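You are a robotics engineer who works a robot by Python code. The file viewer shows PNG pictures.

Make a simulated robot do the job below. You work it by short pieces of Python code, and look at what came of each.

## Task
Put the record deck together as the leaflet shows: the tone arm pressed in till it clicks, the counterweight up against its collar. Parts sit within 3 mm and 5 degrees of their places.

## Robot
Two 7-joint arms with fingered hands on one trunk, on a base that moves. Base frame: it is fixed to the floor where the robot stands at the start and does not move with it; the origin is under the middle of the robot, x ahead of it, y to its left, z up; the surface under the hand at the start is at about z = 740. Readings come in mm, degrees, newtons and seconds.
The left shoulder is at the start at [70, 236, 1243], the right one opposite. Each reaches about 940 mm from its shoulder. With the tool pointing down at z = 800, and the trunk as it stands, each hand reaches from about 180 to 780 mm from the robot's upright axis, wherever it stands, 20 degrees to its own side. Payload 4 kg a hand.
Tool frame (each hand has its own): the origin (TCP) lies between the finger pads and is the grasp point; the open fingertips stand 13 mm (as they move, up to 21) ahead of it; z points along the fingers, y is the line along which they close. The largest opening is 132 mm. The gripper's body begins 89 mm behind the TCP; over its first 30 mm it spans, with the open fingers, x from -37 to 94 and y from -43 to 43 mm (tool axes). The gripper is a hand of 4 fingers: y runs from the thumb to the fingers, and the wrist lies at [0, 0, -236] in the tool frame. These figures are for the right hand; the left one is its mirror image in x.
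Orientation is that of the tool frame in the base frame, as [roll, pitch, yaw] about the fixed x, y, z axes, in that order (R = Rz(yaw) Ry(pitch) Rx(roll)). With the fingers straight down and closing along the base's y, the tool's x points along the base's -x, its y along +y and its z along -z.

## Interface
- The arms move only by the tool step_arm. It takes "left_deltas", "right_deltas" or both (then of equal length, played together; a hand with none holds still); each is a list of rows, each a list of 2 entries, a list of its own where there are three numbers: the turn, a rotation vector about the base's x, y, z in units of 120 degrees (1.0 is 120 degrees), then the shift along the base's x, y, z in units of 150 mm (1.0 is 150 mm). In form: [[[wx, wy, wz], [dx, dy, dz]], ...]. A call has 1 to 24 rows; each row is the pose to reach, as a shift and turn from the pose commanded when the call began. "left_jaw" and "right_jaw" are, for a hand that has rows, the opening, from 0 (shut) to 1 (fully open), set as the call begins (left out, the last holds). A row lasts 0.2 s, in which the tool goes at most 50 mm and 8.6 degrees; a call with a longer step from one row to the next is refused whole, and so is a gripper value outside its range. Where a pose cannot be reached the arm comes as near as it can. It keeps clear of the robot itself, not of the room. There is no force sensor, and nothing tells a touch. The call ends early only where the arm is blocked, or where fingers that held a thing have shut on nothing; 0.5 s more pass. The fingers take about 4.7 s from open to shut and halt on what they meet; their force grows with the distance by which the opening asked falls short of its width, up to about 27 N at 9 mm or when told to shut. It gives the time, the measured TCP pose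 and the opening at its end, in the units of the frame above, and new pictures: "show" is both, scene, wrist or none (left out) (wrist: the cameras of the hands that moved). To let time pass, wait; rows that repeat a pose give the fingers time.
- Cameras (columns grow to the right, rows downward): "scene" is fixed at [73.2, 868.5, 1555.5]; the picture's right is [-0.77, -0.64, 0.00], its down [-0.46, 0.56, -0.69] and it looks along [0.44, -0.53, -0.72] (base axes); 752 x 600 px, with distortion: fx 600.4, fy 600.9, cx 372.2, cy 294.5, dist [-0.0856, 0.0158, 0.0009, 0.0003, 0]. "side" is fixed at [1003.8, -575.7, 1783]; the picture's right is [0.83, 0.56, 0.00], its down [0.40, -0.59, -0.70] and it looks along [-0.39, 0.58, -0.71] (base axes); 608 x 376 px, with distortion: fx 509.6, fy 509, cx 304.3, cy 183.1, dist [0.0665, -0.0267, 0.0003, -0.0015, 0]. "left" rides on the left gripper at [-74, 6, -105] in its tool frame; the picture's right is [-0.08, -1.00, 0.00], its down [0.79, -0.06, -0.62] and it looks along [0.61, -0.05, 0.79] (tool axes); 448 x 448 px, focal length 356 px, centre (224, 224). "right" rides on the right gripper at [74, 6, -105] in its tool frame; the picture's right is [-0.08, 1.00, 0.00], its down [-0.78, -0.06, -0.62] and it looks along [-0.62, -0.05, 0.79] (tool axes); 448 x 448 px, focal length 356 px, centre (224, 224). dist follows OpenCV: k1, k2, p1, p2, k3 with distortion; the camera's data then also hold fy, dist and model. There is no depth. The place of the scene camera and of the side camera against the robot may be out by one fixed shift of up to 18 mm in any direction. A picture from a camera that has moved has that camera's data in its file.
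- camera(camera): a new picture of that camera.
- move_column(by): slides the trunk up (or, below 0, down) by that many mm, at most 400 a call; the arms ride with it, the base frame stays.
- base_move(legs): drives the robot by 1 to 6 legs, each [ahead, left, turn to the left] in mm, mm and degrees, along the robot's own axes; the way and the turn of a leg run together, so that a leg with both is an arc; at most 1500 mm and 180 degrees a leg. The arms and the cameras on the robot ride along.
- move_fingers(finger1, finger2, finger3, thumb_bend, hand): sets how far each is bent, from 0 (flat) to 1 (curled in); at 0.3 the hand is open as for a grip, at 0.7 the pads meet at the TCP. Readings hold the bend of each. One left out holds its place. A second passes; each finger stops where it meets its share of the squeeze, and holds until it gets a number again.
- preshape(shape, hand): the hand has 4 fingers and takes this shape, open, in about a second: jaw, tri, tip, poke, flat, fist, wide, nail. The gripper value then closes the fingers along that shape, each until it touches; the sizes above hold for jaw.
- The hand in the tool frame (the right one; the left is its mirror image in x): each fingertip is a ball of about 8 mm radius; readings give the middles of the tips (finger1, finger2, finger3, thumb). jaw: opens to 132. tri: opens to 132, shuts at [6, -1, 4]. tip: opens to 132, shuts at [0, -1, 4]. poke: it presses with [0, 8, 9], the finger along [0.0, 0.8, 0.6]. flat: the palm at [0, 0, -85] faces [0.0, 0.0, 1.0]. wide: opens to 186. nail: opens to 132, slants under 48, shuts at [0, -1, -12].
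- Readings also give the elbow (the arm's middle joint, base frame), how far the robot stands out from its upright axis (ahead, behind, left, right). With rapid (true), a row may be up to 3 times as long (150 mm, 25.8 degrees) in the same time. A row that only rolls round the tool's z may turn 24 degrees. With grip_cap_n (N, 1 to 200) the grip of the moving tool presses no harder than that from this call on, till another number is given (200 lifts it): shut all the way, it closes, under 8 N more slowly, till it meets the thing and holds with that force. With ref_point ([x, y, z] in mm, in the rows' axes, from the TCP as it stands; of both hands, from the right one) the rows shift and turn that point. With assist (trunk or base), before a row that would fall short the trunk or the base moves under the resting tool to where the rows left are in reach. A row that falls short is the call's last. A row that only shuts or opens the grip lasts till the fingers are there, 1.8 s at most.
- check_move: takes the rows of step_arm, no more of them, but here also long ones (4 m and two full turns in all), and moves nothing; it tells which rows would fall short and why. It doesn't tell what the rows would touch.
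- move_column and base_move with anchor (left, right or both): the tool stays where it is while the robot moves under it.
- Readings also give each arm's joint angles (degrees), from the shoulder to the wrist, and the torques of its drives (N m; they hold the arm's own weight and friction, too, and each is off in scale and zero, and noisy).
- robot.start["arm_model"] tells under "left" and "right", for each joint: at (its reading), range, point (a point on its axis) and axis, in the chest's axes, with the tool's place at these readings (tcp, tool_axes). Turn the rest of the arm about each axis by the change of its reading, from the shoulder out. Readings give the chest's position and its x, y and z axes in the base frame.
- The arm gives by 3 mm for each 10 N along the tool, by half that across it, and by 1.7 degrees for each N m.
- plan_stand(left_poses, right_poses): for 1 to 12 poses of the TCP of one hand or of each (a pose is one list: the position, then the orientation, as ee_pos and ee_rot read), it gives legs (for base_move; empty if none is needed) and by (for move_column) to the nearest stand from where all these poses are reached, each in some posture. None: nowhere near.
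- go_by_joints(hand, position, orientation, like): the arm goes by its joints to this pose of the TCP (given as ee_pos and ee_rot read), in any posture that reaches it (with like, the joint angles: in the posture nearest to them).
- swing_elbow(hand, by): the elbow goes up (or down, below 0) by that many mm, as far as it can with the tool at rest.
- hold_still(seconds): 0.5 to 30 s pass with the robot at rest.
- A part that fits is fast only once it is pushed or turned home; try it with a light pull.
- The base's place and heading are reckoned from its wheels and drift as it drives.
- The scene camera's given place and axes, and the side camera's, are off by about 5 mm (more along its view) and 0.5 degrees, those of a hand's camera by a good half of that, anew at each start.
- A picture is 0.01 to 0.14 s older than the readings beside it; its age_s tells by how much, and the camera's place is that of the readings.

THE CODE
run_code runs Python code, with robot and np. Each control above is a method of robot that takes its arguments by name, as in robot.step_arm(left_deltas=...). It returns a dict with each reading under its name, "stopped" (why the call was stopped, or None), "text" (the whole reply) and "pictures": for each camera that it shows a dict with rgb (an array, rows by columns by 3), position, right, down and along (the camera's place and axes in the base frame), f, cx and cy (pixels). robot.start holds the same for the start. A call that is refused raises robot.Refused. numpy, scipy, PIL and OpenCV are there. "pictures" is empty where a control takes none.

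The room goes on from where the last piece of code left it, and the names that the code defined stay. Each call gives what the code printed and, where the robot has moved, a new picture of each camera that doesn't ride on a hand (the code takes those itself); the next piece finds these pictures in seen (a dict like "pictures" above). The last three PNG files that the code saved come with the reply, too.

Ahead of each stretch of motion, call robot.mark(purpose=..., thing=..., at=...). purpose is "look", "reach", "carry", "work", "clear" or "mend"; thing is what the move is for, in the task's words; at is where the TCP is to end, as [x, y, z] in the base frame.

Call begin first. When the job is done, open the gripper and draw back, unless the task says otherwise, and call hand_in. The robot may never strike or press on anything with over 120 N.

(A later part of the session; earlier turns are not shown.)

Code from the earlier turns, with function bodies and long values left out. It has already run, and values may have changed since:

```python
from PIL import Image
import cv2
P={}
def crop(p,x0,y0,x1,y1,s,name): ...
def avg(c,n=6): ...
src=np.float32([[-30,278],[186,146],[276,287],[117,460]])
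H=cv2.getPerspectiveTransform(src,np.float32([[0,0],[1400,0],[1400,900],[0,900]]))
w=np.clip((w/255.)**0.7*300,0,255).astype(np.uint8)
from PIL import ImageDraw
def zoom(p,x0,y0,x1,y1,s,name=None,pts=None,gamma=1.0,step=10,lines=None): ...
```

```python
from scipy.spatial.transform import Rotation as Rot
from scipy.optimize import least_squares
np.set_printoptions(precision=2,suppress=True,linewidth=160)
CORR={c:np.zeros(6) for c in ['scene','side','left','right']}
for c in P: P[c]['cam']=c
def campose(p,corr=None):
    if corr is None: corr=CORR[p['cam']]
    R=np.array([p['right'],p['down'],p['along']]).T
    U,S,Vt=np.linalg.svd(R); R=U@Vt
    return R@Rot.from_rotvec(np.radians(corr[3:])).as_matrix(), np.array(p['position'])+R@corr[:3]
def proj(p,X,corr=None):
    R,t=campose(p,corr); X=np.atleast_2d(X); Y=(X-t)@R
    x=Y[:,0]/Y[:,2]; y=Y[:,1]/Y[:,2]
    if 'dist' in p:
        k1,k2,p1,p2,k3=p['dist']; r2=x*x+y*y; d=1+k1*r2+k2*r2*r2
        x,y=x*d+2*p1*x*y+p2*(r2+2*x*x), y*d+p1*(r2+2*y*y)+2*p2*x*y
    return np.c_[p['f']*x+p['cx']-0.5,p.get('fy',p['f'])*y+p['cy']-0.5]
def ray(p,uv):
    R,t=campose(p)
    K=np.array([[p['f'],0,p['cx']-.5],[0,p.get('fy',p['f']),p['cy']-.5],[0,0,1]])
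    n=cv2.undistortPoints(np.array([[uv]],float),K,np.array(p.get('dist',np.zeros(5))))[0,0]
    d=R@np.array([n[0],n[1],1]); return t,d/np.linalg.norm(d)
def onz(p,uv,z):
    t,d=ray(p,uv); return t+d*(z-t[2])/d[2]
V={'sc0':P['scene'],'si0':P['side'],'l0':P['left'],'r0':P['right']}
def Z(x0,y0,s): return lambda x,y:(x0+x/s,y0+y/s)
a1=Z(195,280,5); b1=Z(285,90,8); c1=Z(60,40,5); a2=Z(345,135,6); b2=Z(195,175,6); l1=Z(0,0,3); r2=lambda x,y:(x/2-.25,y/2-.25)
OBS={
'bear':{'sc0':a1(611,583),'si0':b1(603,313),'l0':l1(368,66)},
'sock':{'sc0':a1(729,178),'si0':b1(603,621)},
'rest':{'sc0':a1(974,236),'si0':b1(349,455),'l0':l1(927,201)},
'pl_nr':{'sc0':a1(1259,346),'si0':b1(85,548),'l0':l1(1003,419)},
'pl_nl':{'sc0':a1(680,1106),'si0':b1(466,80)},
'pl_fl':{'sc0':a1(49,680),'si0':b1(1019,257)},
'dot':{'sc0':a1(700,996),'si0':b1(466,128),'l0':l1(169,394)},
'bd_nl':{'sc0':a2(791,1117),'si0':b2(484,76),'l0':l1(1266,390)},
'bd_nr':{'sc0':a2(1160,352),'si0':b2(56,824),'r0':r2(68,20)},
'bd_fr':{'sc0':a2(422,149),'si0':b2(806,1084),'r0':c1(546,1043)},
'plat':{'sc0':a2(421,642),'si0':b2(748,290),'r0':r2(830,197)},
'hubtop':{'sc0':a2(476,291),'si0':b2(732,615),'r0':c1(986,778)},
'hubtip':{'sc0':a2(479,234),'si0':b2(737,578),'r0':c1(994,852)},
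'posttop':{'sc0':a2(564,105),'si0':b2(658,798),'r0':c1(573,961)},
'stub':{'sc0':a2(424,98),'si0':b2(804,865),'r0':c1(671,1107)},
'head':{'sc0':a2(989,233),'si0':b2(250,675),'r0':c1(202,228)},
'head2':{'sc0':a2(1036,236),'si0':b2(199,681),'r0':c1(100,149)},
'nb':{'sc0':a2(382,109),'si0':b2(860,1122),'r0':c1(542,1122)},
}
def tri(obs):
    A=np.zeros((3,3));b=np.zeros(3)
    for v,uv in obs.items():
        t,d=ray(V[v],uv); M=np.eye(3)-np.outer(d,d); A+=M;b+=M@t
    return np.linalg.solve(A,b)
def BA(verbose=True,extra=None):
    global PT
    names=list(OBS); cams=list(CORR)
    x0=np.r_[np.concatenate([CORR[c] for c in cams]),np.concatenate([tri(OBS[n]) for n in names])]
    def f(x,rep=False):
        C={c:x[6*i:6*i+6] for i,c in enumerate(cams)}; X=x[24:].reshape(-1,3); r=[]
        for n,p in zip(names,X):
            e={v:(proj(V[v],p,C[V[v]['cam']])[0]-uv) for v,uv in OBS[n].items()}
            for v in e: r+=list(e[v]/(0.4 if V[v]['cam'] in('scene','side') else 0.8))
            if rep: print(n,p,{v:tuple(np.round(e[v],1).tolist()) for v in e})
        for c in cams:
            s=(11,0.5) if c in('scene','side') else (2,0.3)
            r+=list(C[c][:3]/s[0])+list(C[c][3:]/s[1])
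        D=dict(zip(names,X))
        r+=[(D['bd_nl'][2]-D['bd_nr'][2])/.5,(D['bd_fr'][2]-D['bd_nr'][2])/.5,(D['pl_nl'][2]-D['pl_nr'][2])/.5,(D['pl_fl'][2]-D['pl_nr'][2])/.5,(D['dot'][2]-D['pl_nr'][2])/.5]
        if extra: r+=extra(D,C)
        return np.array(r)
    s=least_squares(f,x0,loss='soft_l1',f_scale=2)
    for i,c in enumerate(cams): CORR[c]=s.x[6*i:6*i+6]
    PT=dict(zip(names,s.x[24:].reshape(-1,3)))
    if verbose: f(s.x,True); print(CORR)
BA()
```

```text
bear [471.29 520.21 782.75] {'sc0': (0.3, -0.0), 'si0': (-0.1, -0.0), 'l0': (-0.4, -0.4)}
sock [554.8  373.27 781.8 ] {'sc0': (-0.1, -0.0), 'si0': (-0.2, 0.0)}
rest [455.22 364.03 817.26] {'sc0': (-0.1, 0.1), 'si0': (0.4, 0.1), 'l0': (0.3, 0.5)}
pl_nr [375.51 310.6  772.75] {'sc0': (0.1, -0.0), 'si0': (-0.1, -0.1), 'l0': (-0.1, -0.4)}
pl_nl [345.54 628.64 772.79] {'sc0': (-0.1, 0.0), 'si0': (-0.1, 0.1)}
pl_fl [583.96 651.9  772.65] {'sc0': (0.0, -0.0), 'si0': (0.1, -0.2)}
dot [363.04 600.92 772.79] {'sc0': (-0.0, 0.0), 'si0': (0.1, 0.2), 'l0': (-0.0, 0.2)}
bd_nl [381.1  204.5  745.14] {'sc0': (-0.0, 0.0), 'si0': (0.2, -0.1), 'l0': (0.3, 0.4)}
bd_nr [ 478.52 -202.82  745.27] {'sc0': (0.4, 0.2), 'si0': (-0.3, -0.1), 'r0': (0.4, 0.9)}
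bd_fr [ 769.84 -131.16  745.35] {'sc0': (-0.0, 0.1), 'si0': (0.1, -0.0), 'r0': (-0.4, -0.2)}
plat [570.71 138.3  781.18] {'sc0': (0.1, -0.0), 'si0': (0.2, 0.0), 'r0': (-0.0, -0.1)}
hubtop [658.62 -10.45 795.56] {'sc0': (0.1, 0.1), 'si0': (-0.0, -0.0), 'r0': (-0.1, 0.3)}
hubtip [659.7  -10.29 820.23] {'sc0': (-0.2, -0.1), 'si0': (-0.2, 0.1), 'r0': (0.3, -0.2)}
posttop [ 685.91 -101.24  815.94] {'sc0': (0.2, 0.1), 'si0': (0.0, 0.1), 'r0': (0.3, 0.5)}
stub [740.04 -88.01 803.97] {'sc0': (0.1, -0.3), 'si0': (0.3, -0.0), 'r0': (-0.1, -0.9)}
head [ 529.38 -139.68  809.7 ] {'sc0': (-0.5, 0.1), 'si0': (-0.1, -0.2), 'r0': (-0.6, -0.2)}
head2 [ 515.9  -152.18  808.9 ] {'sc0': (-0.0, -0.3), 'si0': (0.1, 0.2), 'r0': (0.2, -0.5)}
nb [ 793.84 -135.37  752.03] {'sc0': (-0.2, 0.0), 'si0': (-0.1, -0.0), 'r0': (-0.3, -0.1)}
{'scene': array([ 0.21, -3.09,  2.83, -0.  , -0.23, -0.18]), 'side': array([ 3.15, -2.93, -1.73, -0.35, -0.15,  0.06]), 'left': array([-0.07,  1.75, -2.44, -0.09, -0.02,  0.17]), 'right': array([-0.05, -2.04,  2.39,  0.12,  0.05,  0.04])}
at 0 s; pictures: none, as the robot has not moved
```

```python
r0=V['r0'];sc=V['sc0'];si=V['si0']
def dia(p,uv1,uv2,z): return np.linalg.norm(onz(p,uv1,z)-onz(p,uv2,z))
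print('hub',dia(r0,c1(858,778),c1(1116,770),795.5))
print('spindle',dia(r0,c1(980,852),c1(1009,852),820))
print('post',dia(r0,c1(526,961),c1(621,961),816))
print('bear',dia(V['l0'],l1(324,66),l1(412,66),782.7),dia(V['l0'],l1(347,66),l1(387,66),782.7),dia(V['l0'],l1(354,66),l1(384,66),782.7))
print('sock',dia(sc,a1(678,178),a1(781,178),782),dia(sc,a1(712,178),a1(746,178),782))
for uv in [a2(110,650),a2(730,665),a2(430,861)]: print(np.linalg.norm(onz(sc,uv,780)[:2]-PT['plat'][:2]))
for uv in [b2(515,295),b2(987,300)]: print(np.linalg.norm(onz(si,uv,780)[:2]-PT['plat'][:2]))
print('cw',tri({'sc0':a2(897,548),'si0':b2(363,478)}))
def circ(c,r,n=90,ax=None):
    t=np.linspace(0,2*np.pi,n,endpoint=False)
    if ax is None: u,v=np.array([1,0,0]),np.array([0,1,0])
    else:
        ax=np.array(ax,float)/np.linalg.norm(ax); u=np.cross(ax,[0,0,1] if abs(ax[2])<.9 else [1,0,0]);u/=np.linalg.norm(u);v=np.cross(ax,u)
    return np.array(c)+r*(np.outer(np.cos(t),u)+np.outer(np.sin(t),v))
pl=PT['plat'];hb=PT['hubtop']
M=np.r_[circ(pl,90),circ(pl-[0,0,2],95),circ(pl-[0,0,16],95),circ(hb,28),circ(hb-[0,0,16],28),circ([hb[0],hb[1],745],15,30)]
zoom(sc,345,135,565,330,6,'a.png',gamma=0.7,pts=proj(sc,M))
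zoom(si,195,175,395,365,6,'b.png',gamma=0.7,pts=proj(si,M))
zoom(r0,200,0,448,240,5,'c.png',gamma=0.7,pts=proj(r0,M))
```

```text
hub 54.87480572235713
spindle 5.890337155895032
post 20.52862636978604
bear 24.624974220177155 11.193108191432263 8.394923799344218
sock 35.445084145472194 11.700120109186324
100.82195801845627
99.6395734259225
99.07067177199276
99.50891432406961
101.04728614120307
cw [486.05 -21.22 763.58]
at 0 s; pictures: a.png, b.png, c.png
```

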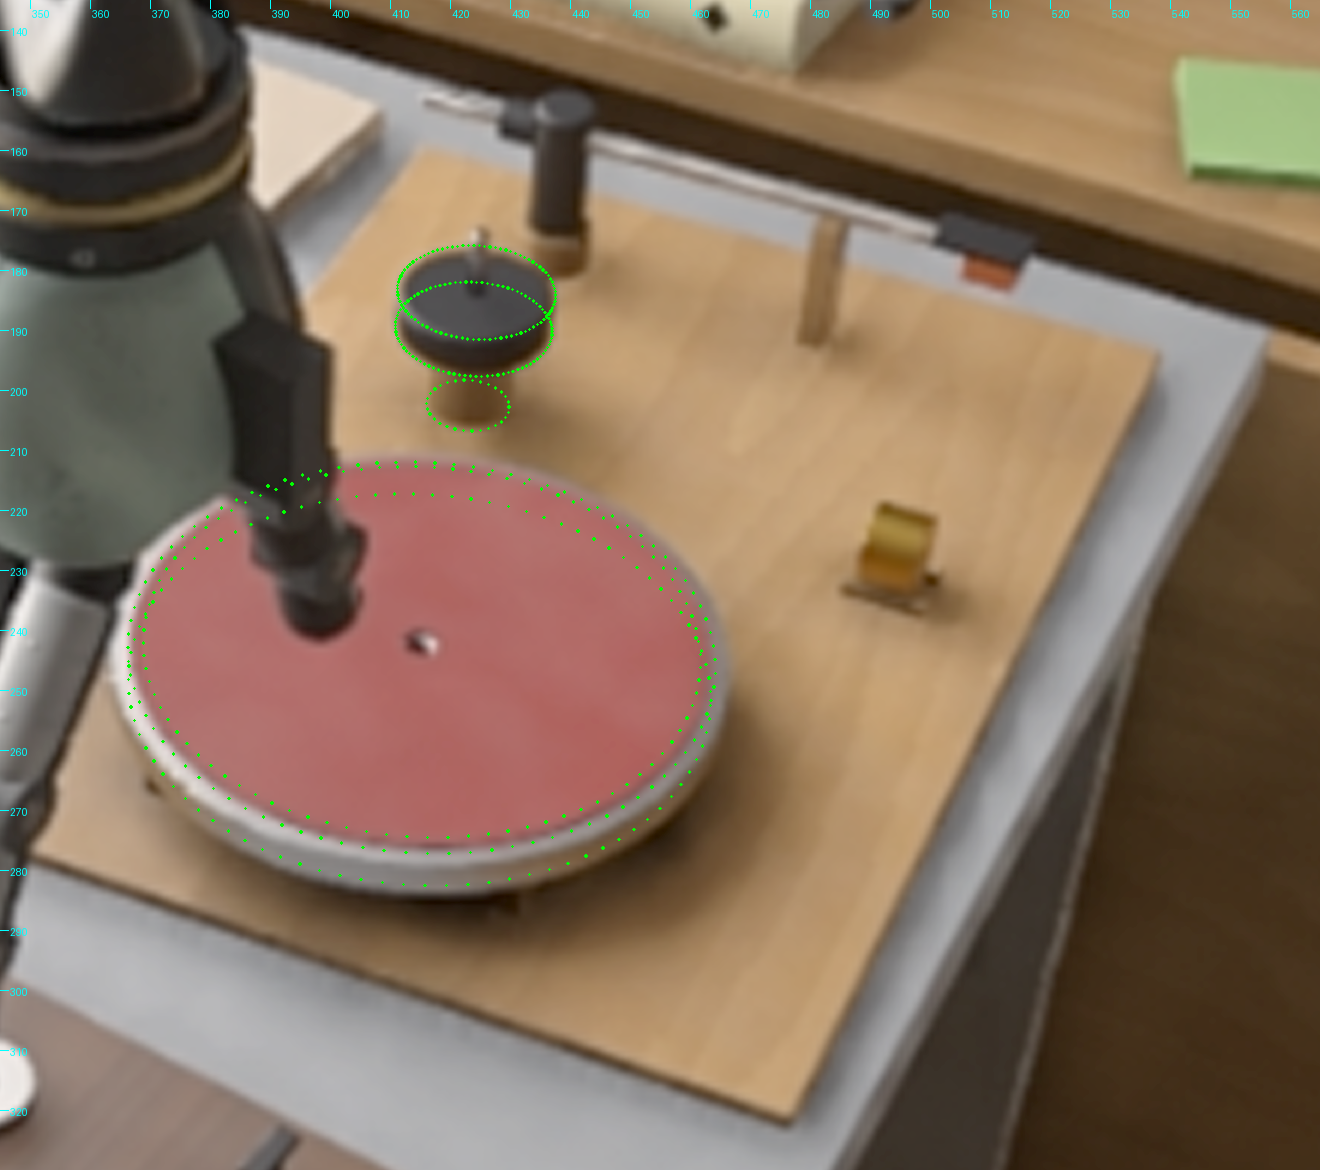

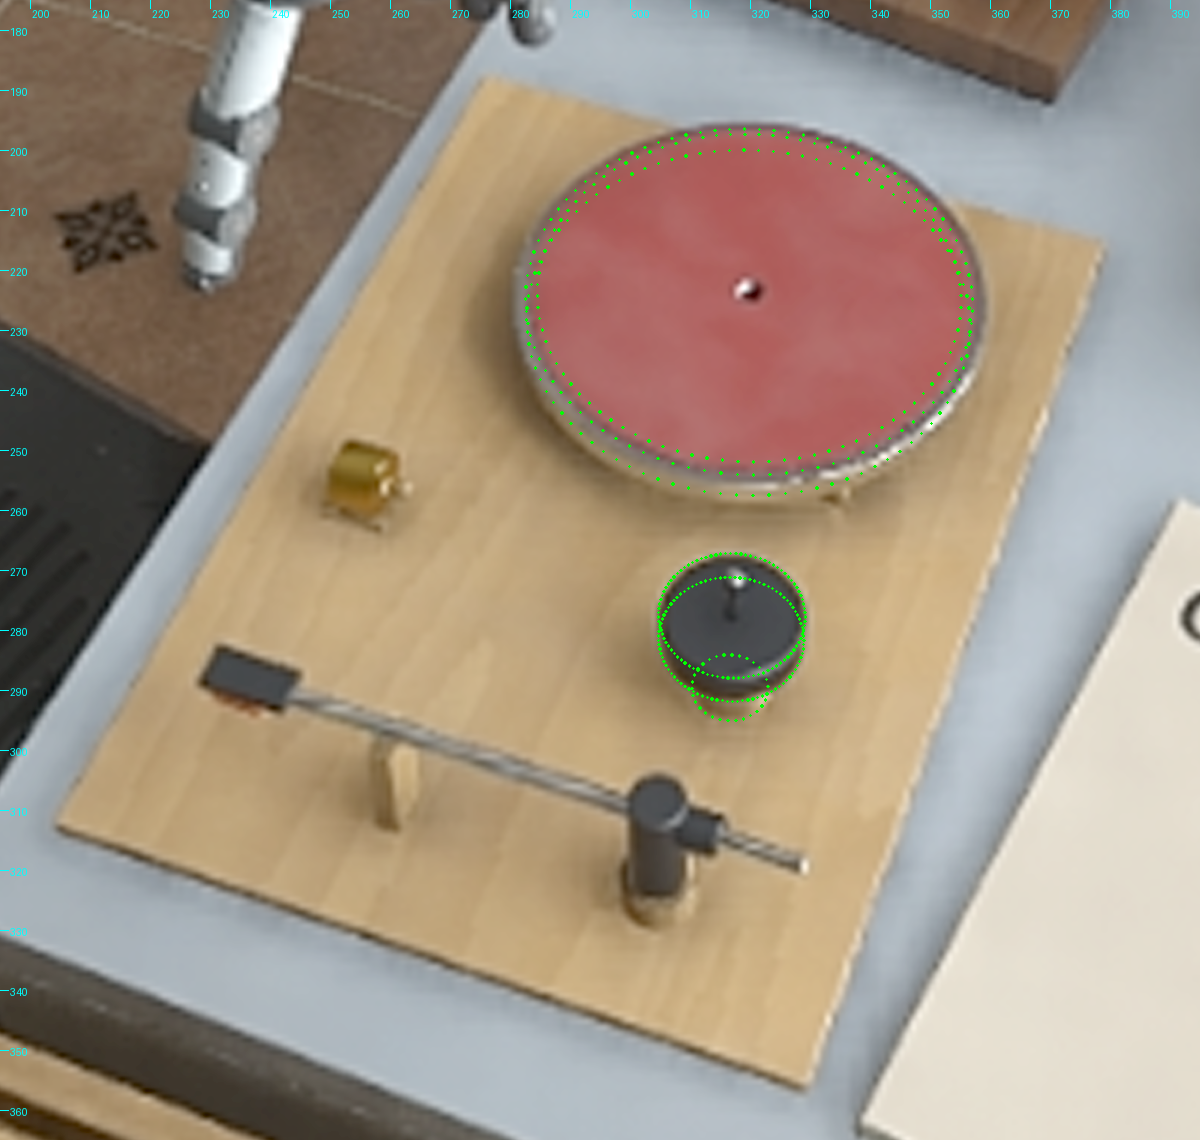

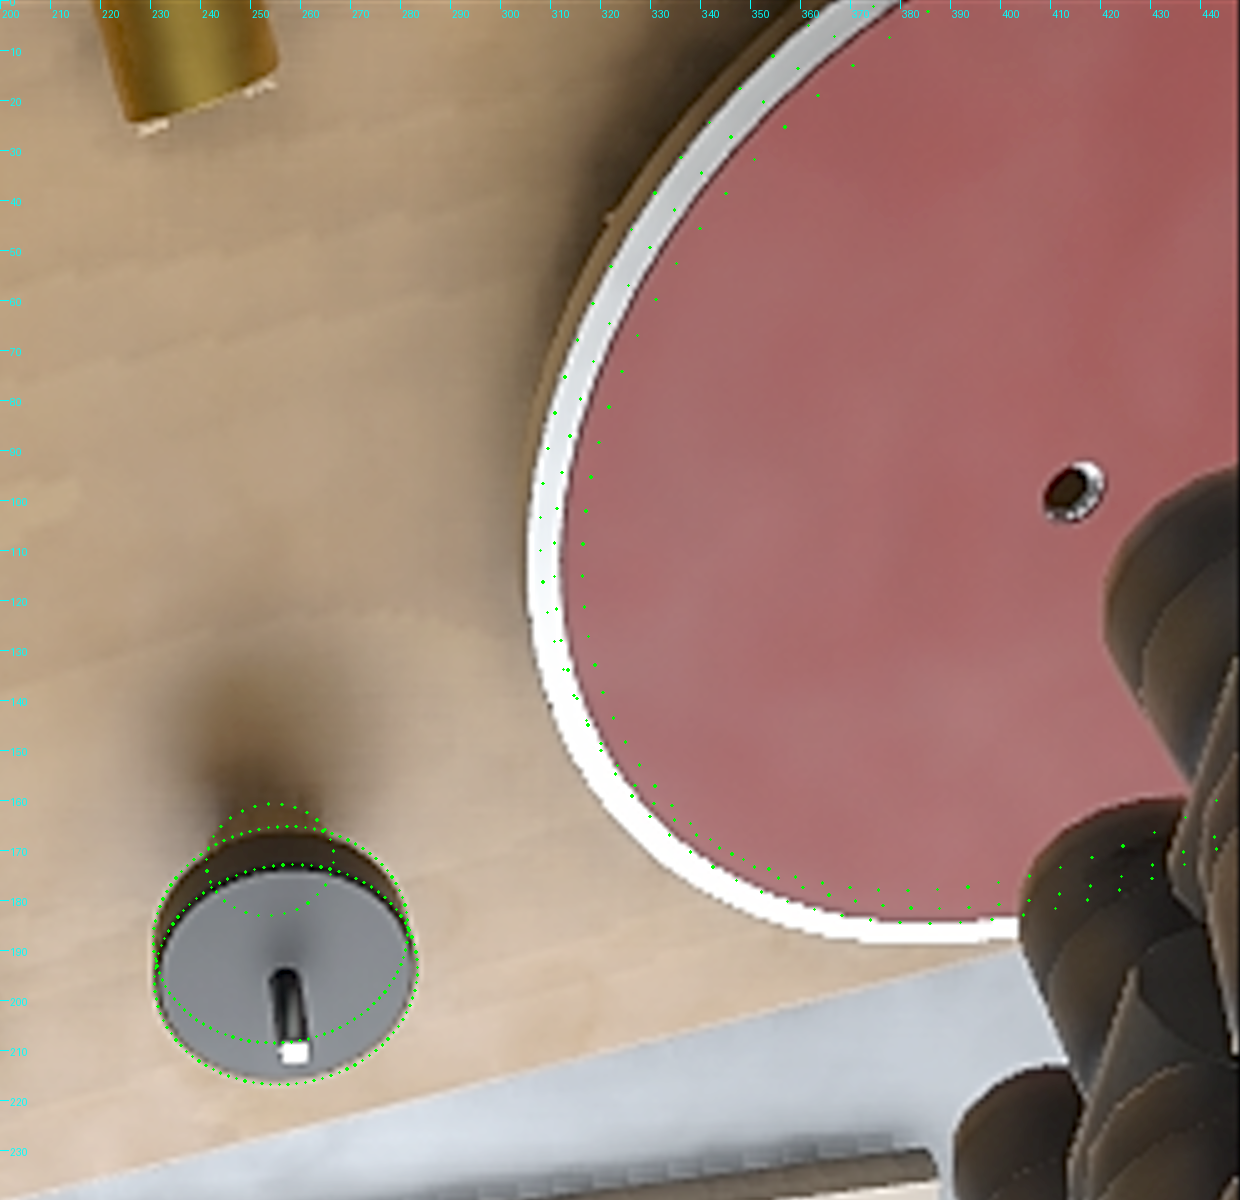

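```python
zoom(sc,285,120,425,330,5,'a.png',gamma=0.6)
im1=zoom(si,200,90,300,230,7,gamma=0.8); im2=zoom(si,310,0,385,100,7,gamma=0.8)
im=Image.new('RGB',(1230,980)); im.paste(im1,(0,0)); im.paste(im2,(700,0)); im.save('b.png')
zoom(sc,340,300,752,600,3,'c.png',gamma=0.55,step=20)
l0=V['l0']
for uv in [(240,575),(197,655),(125,495),(400,668),(542,685)]: print('caster',onz(l0,r2(*uv),0))
for uv in [(110,363),(890,281)]: print('table edge',onz(l0,r2(*uv),740))
for uv in [(497,383),(468,372),(575,388)]: print('leg',onz(sc,uv,0))
def Rz(a): return Rot.from_euler('z',a,degrees=True)
R0=Rot.from_euler('xyz',[180,0,180],degrees=True)
def eul(R): return R.as_euler('xyz',degrees=True).tolist()
def pose(p,R): return list(map(float,p))+eul(R)
rp=[pose([659,-10,793],R0),pose([659,-10,860],R0),pose([471,520,795],Rz(20)*R0),pose([471,520,860],Rz(20)*R0),pose([686,-101,805],Rz(13.8)*R0),pose([555,373,820],Rz(5.4)*R0),pose([486,-21,768],Rz(13.8)*R0),pose([630,380,825],Rz(5.4)*R0)]
print(robot.plan_stand(right_poses=rp))
```

```text
caster [-765.84  825.45    0.  ]
caster [-1085.05   969.2      0.  ]
caster [-529.8  1041.12    0.  ]
caster [-1105.35   441.23     0.  ]
caster [-1156.5     53.03     0.  ]
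table edge [280.37 631.99 740.  ]
table edge [369.26 170.31 740.  ]
leg [ 471.77 -226.26    0.  ]
leg [ 566.24 -203.72    0.  ]
leg [ 270.33 -366.3    -0.  ]
{'stopped': None, 'text': 'legs: [[150.0, 375.0, 0.0]]\nby: 0.0', 'legs': [[150.0, 375.0, 0.0]], 'by': 0.0, 'pictures': {}}
at 0 s; pictures: scene, side, a.png, b.png, c.png
```

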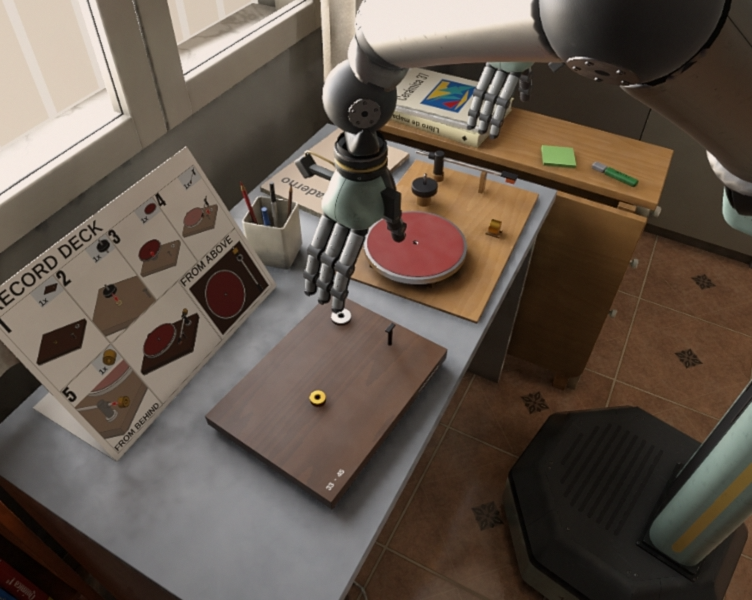

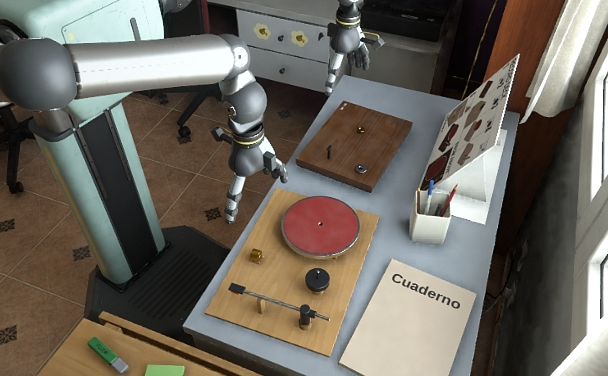

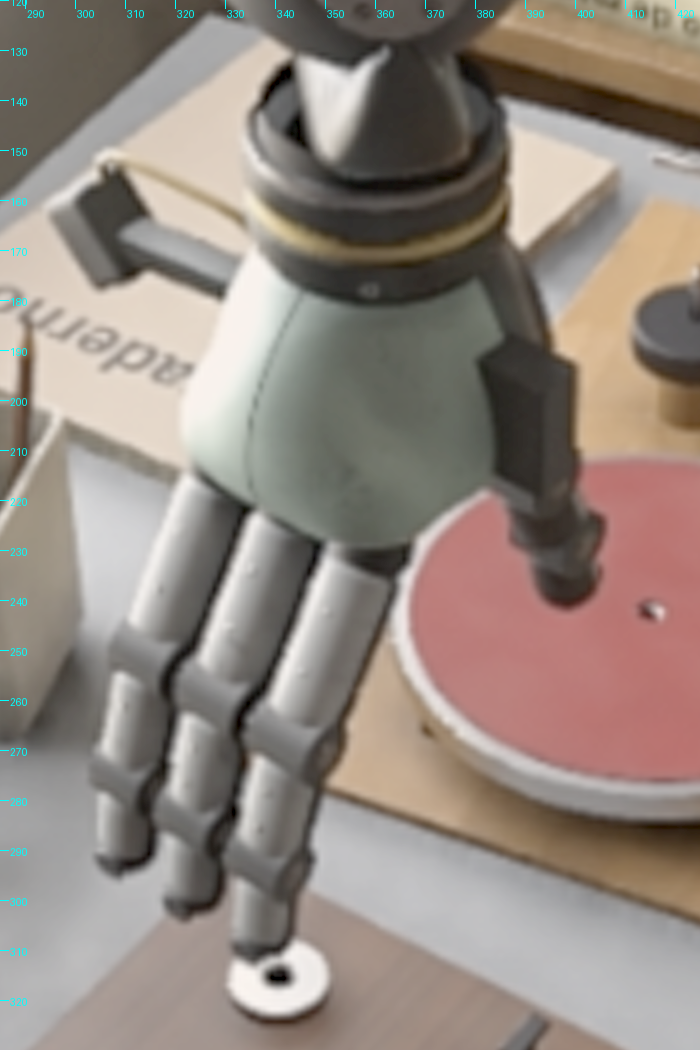

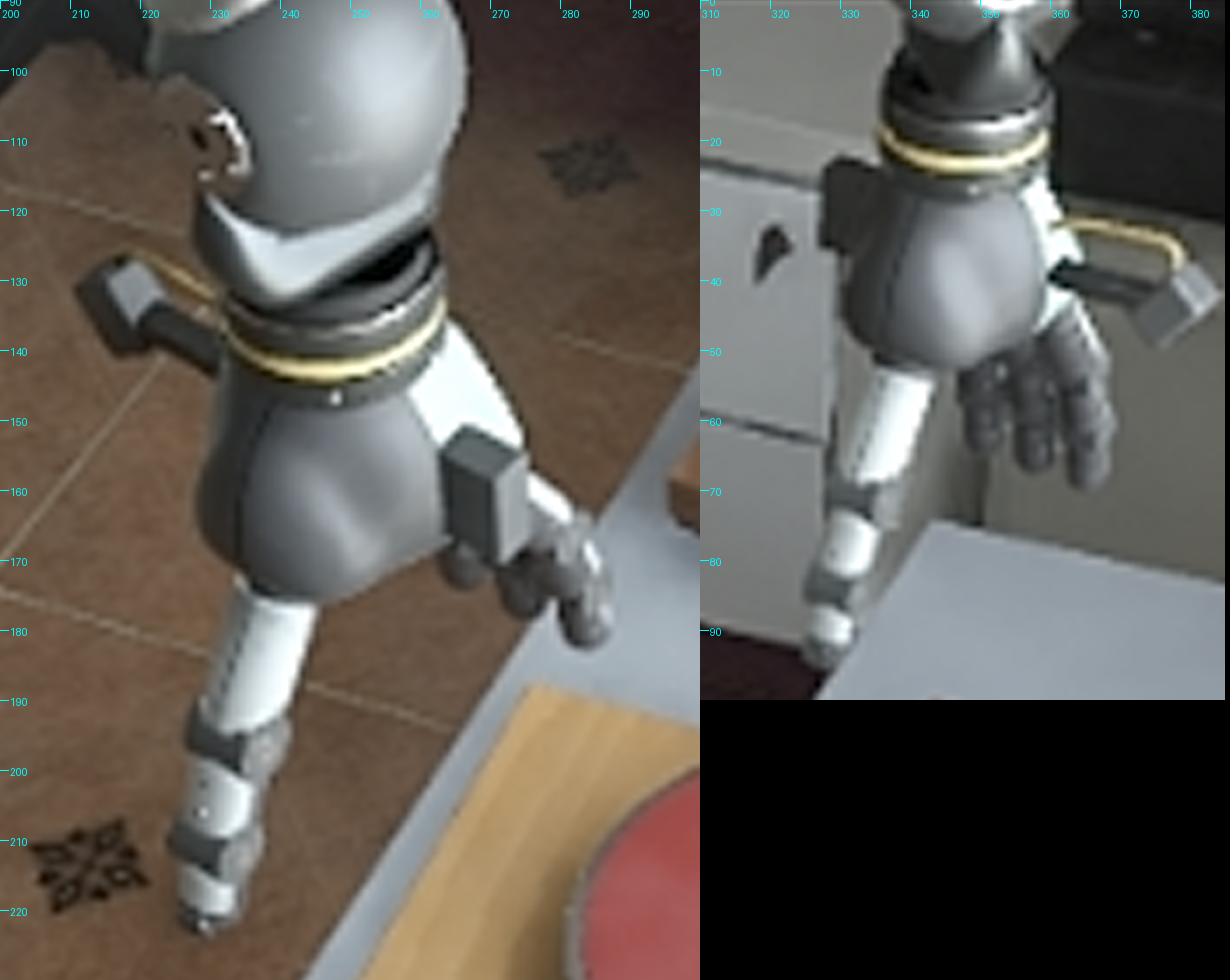

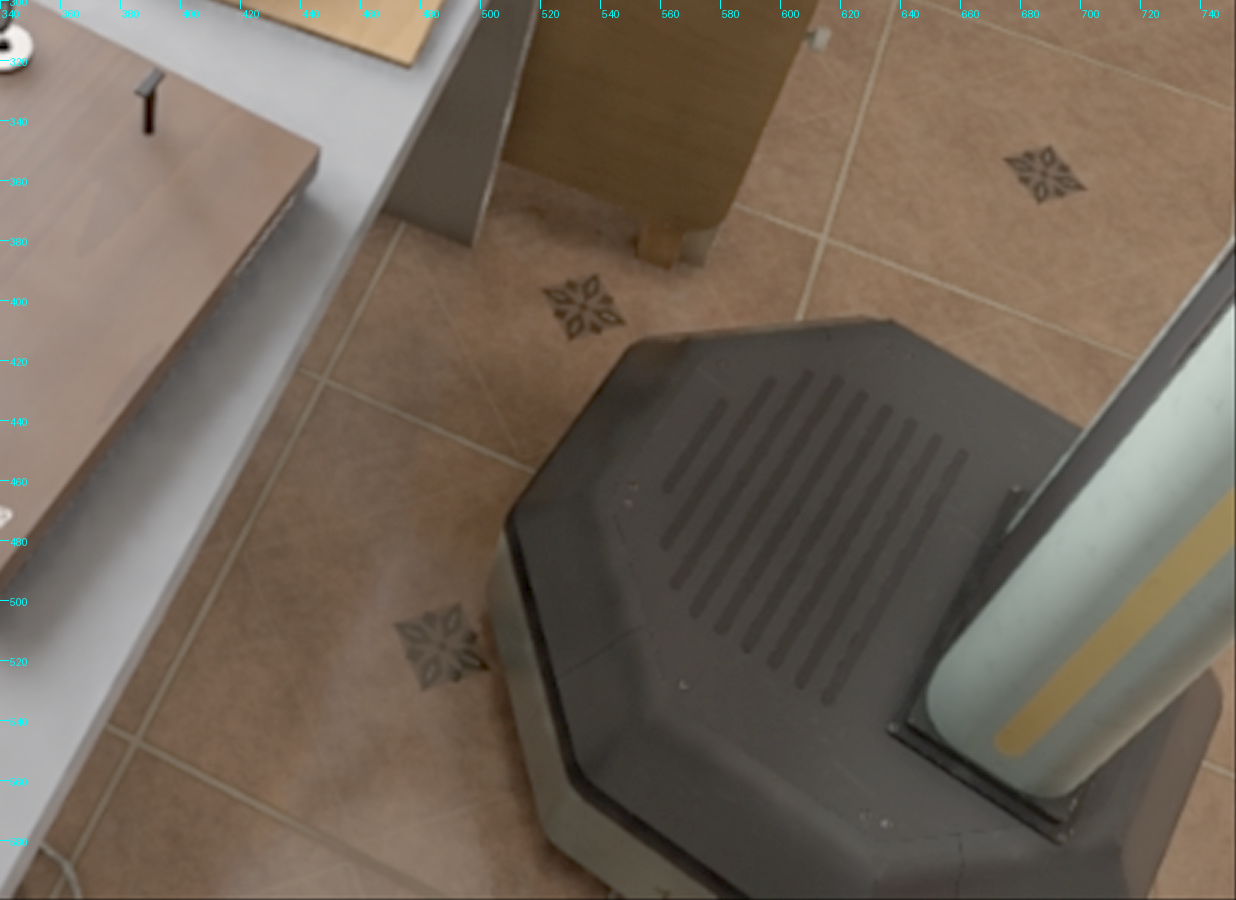

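```python
AM=robot.start['arm_model']
def rodr(a,t):
    K=np.array([[0,-a[2],a[1]],[a[2],0,-a[0]],[-a[1],a[0],0]]); return np.eye(3)+np.sin(t)*K+(1-np.cos(t))*K@K
AMn={h:dict(at=np.array(m['at']),pt=np.array(m['point']),ax=np.array([np.array(a)/np.linalg.norm(a) for a in m['axis']]),rg=np.array(m['range']),tcp=np.array(m['tcp']),R=np.array(m['tool_axes']).T) for h,m in AM.items()}
def fk(h,q):
    m=AMn[h]; R=np.eye(3); t=np.zeros(3); pts=[];axs=[]
    for i in range(7):
        pts.append(R@m['pt'][i]+t); axs.append(R@m['ax'][i])
        Ri=rodr(m['ax'][i],np.radians(q[i]-m['at'][i])); t=t+R@(m['pt'][i]-Ri@m['pt'][i]); R=R@Ri
    return R@m['tcp']+t,R@m['R'],np.array(pts),np.array(axs)
def jac(h,q):
    p,R,pts,axs=fk(h,q); return np.r_[np.cross(axs,p-pts).T,axs.T]
def ik(h,p,R,q0,it=80):
    q=np.array(q0,float); rg=AMn[h]['rg']; mid=rg.mean(1); half=(rg[:,1]-rg[:,0])/2
    for i in range(it):
        pp,RR,pts,axs=fk(h,q); J=np.r_[np.cross(axs,pp-pts).T/300,axs.T]
        e=np.r_[(p-pp)/300,Rot.from_matrix(R@RR.T).as_rotvec()]
        Jp=J.T@np.linalg.inv(J@J.T+1e-3*np.eye(6))
        mg=np.minimum(q-rg[:,0],rg[:,1]-q)
        g=-np.sign(q-mid)*np.exp(-mg/15)*0.3*(i<it-10)
        dq=Jp@e+(np.eye(7)-Jp@J)@g
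        dq*=min(1,0.3/np.abs(dq).max()); q=np.clip(q+np.degrees(dq),rg[:,0],rg[:,1])
    return q,np.linalg.norm(e[:3])*300+np.degrees(np.linalg.norm(e[3:])),np.minimum(q-rg[:,0],rg[:,1]-q)
def tochest(st,p,R):
    Rb=Rz(st[2]).as_matrix(); c=np.array([st[0]+7,st[1]+2,1243+st[3]]); return Rb.T@(np.array(p)-c),Rb.T@R.as_matrix()
def evalst(st,L,verbose=False):
    out=[]
    for n,h,p,R in L:
        q,e,mg=ik(h,*tochest(st,p,R),AMn[h]['at']); out.append(mg.min() if e<2 else -e)
        if verbose: print(n,h,q.round(0),round(e,1),'margin',mg.min().round(0),'j',mg.argmin()+1)
    return np.array(out)
def Rx(a): return Rot.from_euler('x',a,degrees=True)
def Ry(a): return Rot.from_euler('y',a,degrees=True)
def platpose(c,yaw,tilt):
    o=[]
    for h,s in (('right',-1),('left',1)):
        o.append((h,np.array(c)+Rz(yaw).apply([0,s*102,0]),Rz(yaw)*Rx(-s*tilt)*Rz(90)*R0))
    return o
L=[('hub','right',[659,-10,793],R0),('bear','right',[471,520,830],Rz(20)*R0),('arm','right',[686,-101,805],Rz(13.8)*R0),('sock','right',[555,373,820],Rz(5.4)*R0),('cw','right',[486,-21,768],Rz(13.8)*R0),('cw2','right',[630,380,825],Rz(5.4)*R0)]
L+=[('p0',)+x for x in platpose([571,138,765],0,12)]+[('p1',)+x for x in platpose([471,520,830],10,12)]
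for st in [(0,0,0,0),(50,200,0,0),(50,300,0,0),(80,200,13,0),(80,150,20,0),(100,200,13,-80),(60,250,13,0),(100,100,25,0),(100,250,5,0)]:
    print(st,evalst(st,L).round(0))
evalst((80,200,13,0),L,True)
```

```text
(0, 0, 0, 0) [   9. -472.   15. -300.   22. -286.   28. -129. -370.    9.]
(50, 200, 0, 0) [  21. -252.   20.  -15.   21. -138.   29. -234.    7.   24.]
(50, 300, 0, 0) [  21.  -52.   19.   17.   20.    9.   28. -324.   23.   13.]
(80, 200, 13, 0) [  20.  -82.   18.   18.   19.   15.   28. -322.   23.    8.]
(80, 150, 20, 0) [  19. -102.   18.   20.   15.   16.   29. -336.   23.    3.]
(100, 200, 13, -80) [  15.  -63.   12.   19.    6.   17.   22. -245.   22.   23.]
(60, 250, 13, 0) [  20.    2.   18.   22.   19.   21.   28. -376.   28.    4.]
(100, 100, 25, 0) [  19. -148.   17.   18.   11.   16.   24. -324.   21.    0.]
(100, 250, 5, 0) [  21.  -76.   19.   16.   19.   13.   28. -298.   21.   17.]
hub right [  90.   51. -117.   94.  -64.   -1.   56.] 0.0 margin 20.0 j 5
bear right [  88.  -23. -113.   52.  -71.   13.   78.] 81.9 margin 0.0 j 2
arm right [  91.   58. -116.   86.  -66.    2.   28.] 0.0 margin 18.0 j 5
sock right [  94.   -5. -118.   79.  -63.    9.   93.] 0.0 margin 18.0 j 2
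cw right [  79.   65. -113.  125.  -65.  -22.   55.] 0.0 margin 19.0 j 5
cw2 right [  92.   -8. -120.   60.  -64.   17.   79.] 0.0 margin 15.0 j 2
p0 right [  76.   61. -105.  110.  -56.   -9.  -33.] 0.0 margin 28.0 j 5
p0 left [-66. 147.  51. 103. -36.   2. -11.] 322.4 margin 0.0 j 1
p1 right [  91.   -0. -111.   92.  -57.   -0.    5.] 0.0 margin 23.0 j 2
p1 left [-58. 132.  19. 110. -32.  14. -41.] 0.0 margin 8.0 j 1
at 0 s; pictures: none, as the robot has not moved
```

```python
zoom(sc,320,540,420,600,10,'a.png',gamma=0.5)
for z in (0,150,300,450): print(z,onz(sc,(362,590),z))
for uv,z in [((508,474),180),((550,414),180),((530,556),180),((635,407),180),((522,578),30),((502,500),30)]: print('base',onz(sc,uv,z))
zoom(si,0,0,608,376,2,'b.png',gamma=0.7,step=40,pts=proj(si,np.r_[circ([80,260,20],320),circ([0,0,20],320)]))
print('cup',tri({'sc0':(272,214),'si0':(431,204)}),'redpen',tri({'sc0':(241,182),'si0':(458,185)}))
print('leaf',tri({'sc0':(186,146),'si0':(499,143)}),onz(sc,(276,287),741),onz(sc,(117,460),741))
SEED={'right':[AMn['right']['at']],'left':[AMn['left']['at'],np.array([90,40,112,96,-65,-10,-40.])]}
def evalst(st,L,verbose=False):
    out=[]
    for n,h,p,R in L:
        res=[ik(h,*tochest(st,p,R),s) for s in SEED[h]]
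        sc_=[mg.min() if e<2 else -e for q,e,mg in res]; out.append(sc_[-1])
        if verbose:
            for q,e,mg in res:
                el=Rz(st[2]).apply(fk(h,q)[2][3])+[st[0],st[1],1243+st[3]]
                print(n,h,q.round(0),round(e,1),'margin',mg.min().round(0),'j',mg.argmin()+1,'elbow',el.round(0))
    return np.array(out)
for st in [(60,250,13,0),(100,280,13,0),(120,300,8,0),(150,375,0,0),(100,230,20,0),(120,260,15,0),(120,260,15,60)]:
    print(st,evalst(st,L).round(0))
evalst((100,280,13,0),L,True)
```

```text
0 [397.   518.28   0.  ]
150 [366.01 551.73 150.  ]
300 [335.03 585.18 300.  ]
450 [304.05 618.62 450.  ]
base [258.64 117.68 180.  ]
base [ 261.67 -104.15  180.  ]
base [112.78 260.73 180.  ]
base [  89.58 -271.78  180.  ]
base [104.63 254.53  30.  ]
base [251.43 111.46  30.  ]
cup [790.36 302.56 840.1 ] redpen [833.31 329.18 909.67]
leaf [ 875.29  400.77 1007.63] [722.73 371.89 741.  ] [646.53 780.92 741.  ]
(60, 250, 13, 0) [  20.    2.   18.   22.   19.   21.   28. -453.   28.    5.]
(100, 280, 13, 0) [  19.    6.   17.   23.   18.   22.   28. -560.   28.    3.]
(120, 300, 8, 0) [  19.    3.   18.   23.   18.   22.   28. -553.   28.    5.]
(150, 375, 0, 0) [  19.    5.   18.   23.   20.   23.   26. -618.   25.    2.]
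(100, 230, 20, 0) [  18.    7.   16.   23.   13.   22.   26. -551.   28.    2.]
(120, 260, 15, 0) [  18.    5.   16.   23.   13.   22.   27. -572.   28.    4.]
(120, 260, 15, 60) [  24.    5.   23.   22.   22.   22.   34. -691.   28.    4.]
hub right [  89.   63. -114.   97.  -65.   -4.   47.] 0.0 margin 19.0 j 5 elbow [ 463. -183. 1227.]
bear right [  94.  -17. -114.   81.  -65.    8.   92.] 0.0 margin 6.0 j 2 elbow [ 505.  260. 1256.]
arm right [  90.   68. -113.   86.  -67.    1.   17.] 0.0 margin 17.0 j 5 elbow [ 440. -205. 1230.]
sock right [  96.    8. -119.   98.  -61.    3.   97.] 0.0 margin 23.0 j 5 elbow [ 560.  123. 1268.]
cw right [  66.   82. -100.  126.  -64.  -22.   39.] 0.0 margin 18.0 j 4 elbow [ 364. -251. 1205.]
cw2 right [  96.    6. -120.   83.  -62.    9.   85.] 0.0 margin 22.0 j 5 elbow [ 559.  130. 1264.]
p0 right [  70.   74. -100.  112.  -56.   -7.  -44.] 0.0 margin 28.0 j 5 elbow [ 403. -228. 1195.]
p0 left [-66. 147.  56. 107. -38.  -3.  -1.] 383.4 margin 0.0 j 1 elbow [ 352.  750. 1353.]
p0 left [125. -23. 147. 134.  34. -22.  48.] 559.5 margin 0.0 j 2 elbow [ 413.  469. 1412.]
p1 right [  92.   11. -113.  109.  -56.   -6.    8.] 0.0 margin 28.0 j 5 elbow [ 564.  103. 1246.]
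p1 left [-60. 135.  24. 121. -32.   5. -30.] 0.0 margin 6.0 j 1 elbow [ 289.  805. 1347.]
p1 left [112. -20. 143. 119.  54.  -0.  -2.] 0.0 margin 3.0 j 2 elbow [ 444.  494. 1347.]
at 0 s; pictures: a.png, b.png
```

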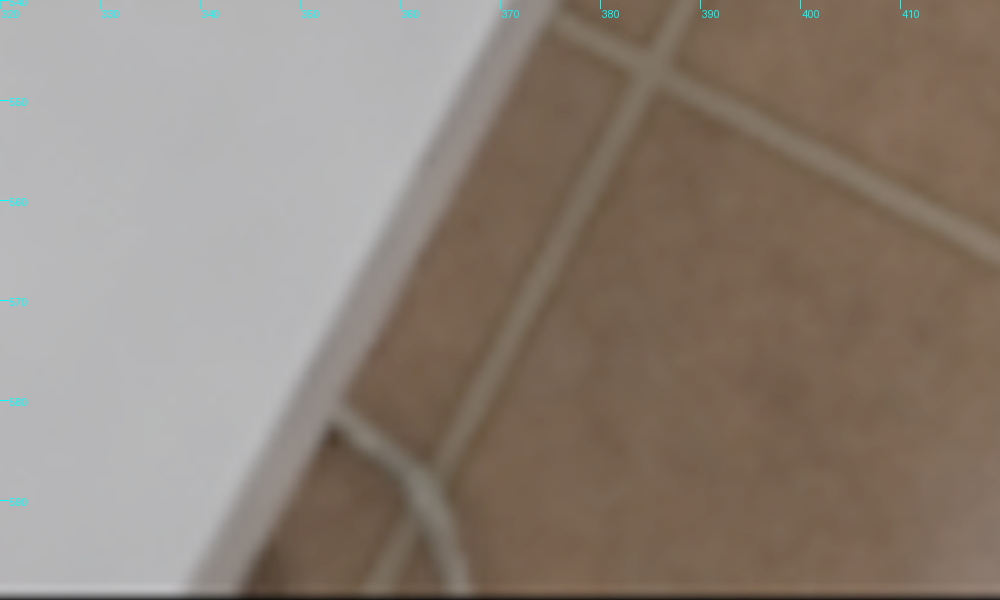

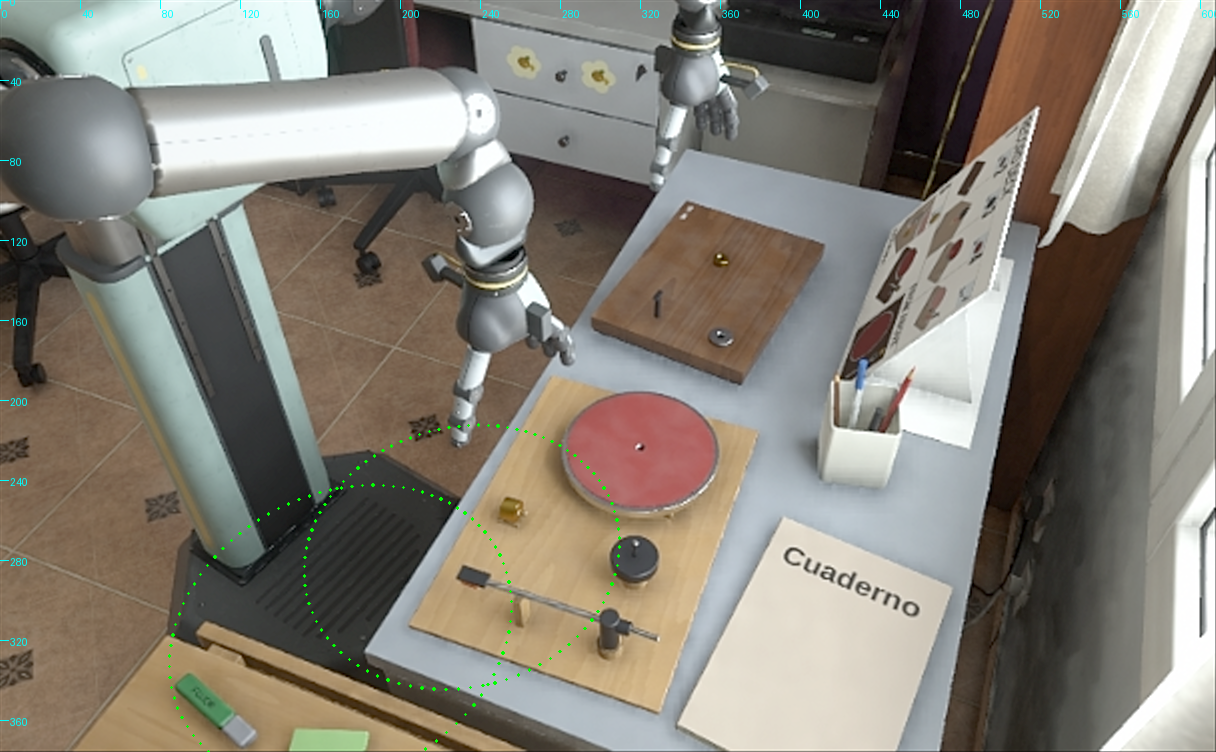

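```python
SEED['left'][1]=np.array([90,20,-112,96,-65,0,0.])
for st in [(0,0,0,0),(40,250,13,0),(60,250,13,0),(60,280,8,0),(80,260,10,0),(80,220,15,0),(60,300,5,0),(60,260,13,50)]:
    print(st,evalst(st,L).round(0))
evalst((60,250,13,0),L,True)
L2=[('hub','left',[659,-10,793],Rz(-90)*R0),('hub','left',[659,-10,793],R0),('bear','left',[471,520,793],R0)]
evalst((0,0,0,0),L2,True)
```

```text
(0, 0, 0, 0) [   9. -472.   15. -300.   22. -286.   28.   28. -370.   16.]
(40, 250, 13, 0) [20.  2. 19. 22. 19. 20. 28. 17. 28. 23.]
(60, 250, 13, 0) [20.  2. 18. 22. 19. 21. 28. 19. 28. 23.]
(60, 280, 8, 0) [20.  1. 19. 22. 20. 20. 28. 22. 28. 22.]
(80, 260, 10, 0) [20.  0. 18. 22. 19. 21. 28. 24. 28. 22.]
(80, 220, 15, 0) [ 19. -11.  18.  22.  18.  21.  28.  23.  28.  22.]
(60, 300, 5, 0) [20.  1. 19. 22. 20. 19. 27. 23. 28. 22.]
(60, 260, 13, 50) [23.  3. 22. 22. 26. 21. 33. 16. 28. 26.]
hub right [  90.   54. -116.   89.  -64.    1.   47.] 0.0 margin 20.0 j 5 elbow [ 457. -175. 1229.]
bear right [  92.  -21. -115.   66.  -67.   12.   82.] 0.0 margin 2.0 j 2 elbow [ 450.  251. 1244.]
arm right [  90.   59. -115.   78.  -66.    5.   19.] 0.0 margin 18.0 j 5 elbow [ 437. -199. 1231.]
sock right [  95.    3. -119.   86.  -62.    7.   90.] 0.0 margin 22.0 j 5 elbow [ 515.  119. 1261.]
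cw right [  76.   73. -108.  121.  -65.  -19.   43.] 0.0 margin 19.0 j 5 elbow [ 370. -254. 1202.]
cw2 right [  94.   -0. -120.   67.  -63.   15.   77.] 0.0 margin 21.0 j 5 elbow [ 509.  140. 1251.]
p0 right [  75.   66. -104.  106.  -56.   -5.  -41.] 0.0 margin 28.0 j 5 elbow [ 403. -228. 1193.]
p0 left [-66. 147.  54. 101. -37.   2.  -7.] 375.6 margin 0.0 j 1 elbow [ 312.  720. 1352.]
p0 left [  81.   -4. -110.   70.  -58.    4.  -28.] 0.0 margin 19.0 j 2 elbow [ 413.  518. 1178.]
p1 right [  92.    8. -113.   98.  -56.   -1.    2.] 0.0 margin 28.0 j 5 elbow [ 521.   94. 1244.]
p1 left [-62. 137.  24. 111. -31.  12. -33.] 0.0 margin 4.0 j 1 elbow [ 259.  769. 1345.]
p1 left [  91.   59. -112.  109.  -61.    3.  -45.] 0.0 margin 23.0 j 5 elbow [ 206.  814. 1238.]
hub left [ -66.  147.   37.   78.  -33.   23. -172.] 372.4 margin 0.0 j 1 elbow [ 351.  407. 1345.]
hub left [  84.  -19. -142.   26.  -57.   40.  150.] 0.0 margin 4.0 j 2 elbow [ 384.  103. 1187.]
hub left [ -66.  147.   49.   77.  -47.   17. -102.] 373.6 margin 0.0 j 1 elbow [ 352.  403. 1350.]
hub left [  85.  -18. -143.   29.  -54.   41. -117.] 0.0 margin 4.0 j 3 elbow [ 387.  108. 1193.]
bear left [ -61.  130.    6.   91.  -29.   18. -143.] 0.0 margin 5.0 j 1 elbow [ 279.  496. 1328.]
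bear left [  94.   69. -122.   86.  -62.    3. -163.] 0.0 margin 9.0 j 7 elbow [ 215.  549. 1238.]
at 0 s; pictures: none, as the robot has not moved
```

```python
from scipy.spatial.transform import Slerp
ST=dict(robot.start)
def meas(h,r=None):
    r=r or ST; return np.array(r[h+'_ee_pos'],float),Rot.from_euler('xyz',r[h+'_ee_rot'],degrees=True)
CMD={h:meas(h) for h in('left','right')}
def dense(h,wps,blend=30):
    ps=[CMD[h][0]]+[np.array(w[0],float) for w in wps]; Rs=[CMD[h][1]]
    for w in wps: Rs.append(w[1] if len(w)>1 and w[1] is not None else Rs[-1])
    sl=Slerp(range(len(ps)),Rot.concatenate(Rs)); pts=[];us=[]
    def seg(a,b,ua,ub,c=None):
        for t in np.linspace(0,1,40):
            pts.append(a+(b-a)*t if c is None else (1-t)**2*a+2*t*(1-t)*c+t*t*b); us.append(ua+(ub-ua)*t)
    cur=ps[0];uc=0
    for i in range(1,len(ps)-1):
        l0=max(np.linalg.norm(ps[i]-ps[i-1]),1e-6);l1=max(np.linalg.norm(ps[i+1]-ps[i]),1e-6)
        f0=min(blend/l0,.45);f1=min(blend/l1,.45)
        a=ps[i]+(ps[i-1]-ps[i])*f0;b=ps[i]+(ps[i+1]-ps[i])*f1
        seg(cur,a,uc,i-f0);seg(a,b,i-f0,i+f1,ps[i]);cur=b;uc=i+f1
    seg(cur,ps[-1],uc,len(ps)-1)
    pts=np.array(pts);us=np.clip(us,0,len(ps)-1);RR=sl(us)
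    ds=np.maximum(np.linalg.norm(np.diff(pts,axis=0),axis=1),np.degrees((RR[1:]*RR[:-1].inv()).magnitude())*50/8.6)+1e-9
    return pts,us,np.r_[0,np.cumsum(ds)],sl
def prof(n):
    w=np.minimum(np.minimum(np.arange(n)+.6,np.arange(n)[::-1]+.45),2.5); return np.cumsum(w)/w.sum()
def plan(paths,v=35,blend=30):
    D={h:dense(h,w,blend) for h,w in paths.items()}; Lm=max(d[2][-1] for d in D.values())
    n=1
    while n<24 and np.diff(np.r_[0,prof(n)]).max()*Lm>v: n+=1
    out={};end={}
    for h,(pts,us,s,sl) in D.items():
        rows=[]
        for f in prof(n):
            p=np.array([np.interp(f*s[-1],s,pts[:,k]) for k in range(3)]);R=sl(np.interp(f*s[-1],s,us))
            rows.append([(np.degrees((R*CMD[h][1].inv()).as_rotvec())/120).tolist(),((p-CMD[h][0])/150).tolist()])
        out[h+'_deltas']=rows;end[h]=(p,R)
    return out,end
def show(r,hs=('left','right')):
    print('t',r.get('clock'),'stopped:',r['stopped'])
    for h in hs:
        print(h,'pos',r[h+'_ee_pos'],'cmd',CMD[h][0].round(1),'rot',r[h+'_ee_rot'],'w',r[h+'_grip_width'],'\n tips',r[h+'_fingertips'],'bend',r[h+'_bend'],'\n q',r[h+'_joint angles'],'tq',r[h+'_joint torques'])
LOG=[]
def go(v=35,blend=30,quiet=False,left=None,right=None,**kw):
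    global ST
    paths={h:w for h,w in(('left',left),('right',right)) if w is not None}
    rows,end=plan(paths,v,blend)
    r=robot.step_arm(**rows,**kw); ST={**ST,**r}; LOG.append(ST)
    for h in end: CMD[h]=end[h] if not r['stopped'] else meas(h)
    if r['stopped']: print(r['text'])
    if not quiet: show(ST,list(paths))
    return r
def chk(v=35,blend=30,**paths):
    print(robot.check_move(**plan(paths,v,blend)[0])['text'])
def snap(c,name,n=3):
    p=avg(c,n);p['cam']=c
    if c in('left','right'): p['tcp']=meas(c)
    V[name]=p;return p
chk(right=[([655,-10.4,900],R0),([659,-10.4,850],R0)])
robot.mark(purpose='reach',thing='hub (sub-platter with spindle)',at=[659,-10,800])
r=go(right=[([650,-12,900],R0),([659,-10.4,850],R0)],right_jaw=0.6)
print(r['text'])
p=snap('right','r1')
hb=PT['hubtop']
zoom(p,0,0,448,448,2.5,'a.png',step=20,gamma=0.7,pts=proj(p,np.r_[circ(hb,27),[PT[k] for k in('hubtip','posttop','stub','bd_fr','nb')]]))
```

```text
every row is in reach
right fingertips at the last pose, as now bent (base frame): [[635.0, 62.0, 846.0], [658.0, 62.0, 846.0], [681.0, 62.0, 846.0], [658.0, -87.0, 847.0]]
t 2.4 stopped: None
right pos [661.5, -10.5, 848.5] cmd [659.  -10.4 850. ] rot [-179.8, -0.1, 180.0] w 78.9 
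 tips [[23.6, 47.5, 4.5], [0.0, 46.8, 5.4], [-22.4, 46.8, 5.4], [0.3, -48.8, 3.9]] bend [0.46, 0.46, 0.46, 0.46] 
 q [93.4, -10.2, -129.8, 40.2, -63.9, 32.0, 56.8] tq [20.93, -1.57, 4.28, -5.04, 0.53, -0.05, 0.03]
clock: 2.4
left_ee_pos: [455.7, 433.5, 1015.1]
left_ee_rot: [-179.9, -0.1, -179.9]
left_grip_width: 131.7
left_shape: jaw
left_bend: [0.3, 0.3, 0.3, 0.3]
left_fingertips: [[-22.7, 73.5, 5.3], [0.2, 74.0, 4.7], [22.7, 74.3, 5.1], [0.4, -76.1, 3.4]]
left_joint angles: [-23.5, 129.2, 11.6, 112.5, -59.8, 26.1, -138.0]
left_joint torques: [11.43, 11.04, 6.84, -3.83, 0.1, -0.02, -0.11]
left_elbow: [186.8, 501.5, 1435.4]
right_ee_pos: [661.5, -10.5, 848.5]
right_ee_rot: [-179.8, -0.1, 180.0]
right_grip_width: 78.9
right_shape: jaw
right_bend: [0.46, 0.46, 0.46, 0.46]
right_fingertips: [[23.6, 47.5, 4.5], [0.0, 46.8, 5.4], [-22.4, 46.8, 5.4], [0.3, -48.8, 3.9]]
right_joint angles: [93.4, -10.2, -129.8, 40.2, -63.9, 32.0, 56.8]
right_joint torques: [20.93, -1.57, 4.28, -5.04, 0.53, -0.05, 0.03]
right_elbow: [406.7, -151.2, 1241.3]
right joints allow a turn about the tool's z of: [140.0, -240.0]
trunk travel left (down, up): [-723.0, 217.0]
robot x, y, heading: [-2.8, -1.0, 0.0]
stands out: [716.0, 288.0, 587.0, 300.0]
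chest position: [4.8, 1.7, 1242.6]
chest axes: [[1.0, 0.0, -0.0038], [0.0, 1.0, -0.0018], [0.0038, 0.0018, 1.0]]
at 2 s; pictures: scene, side, a.png
```

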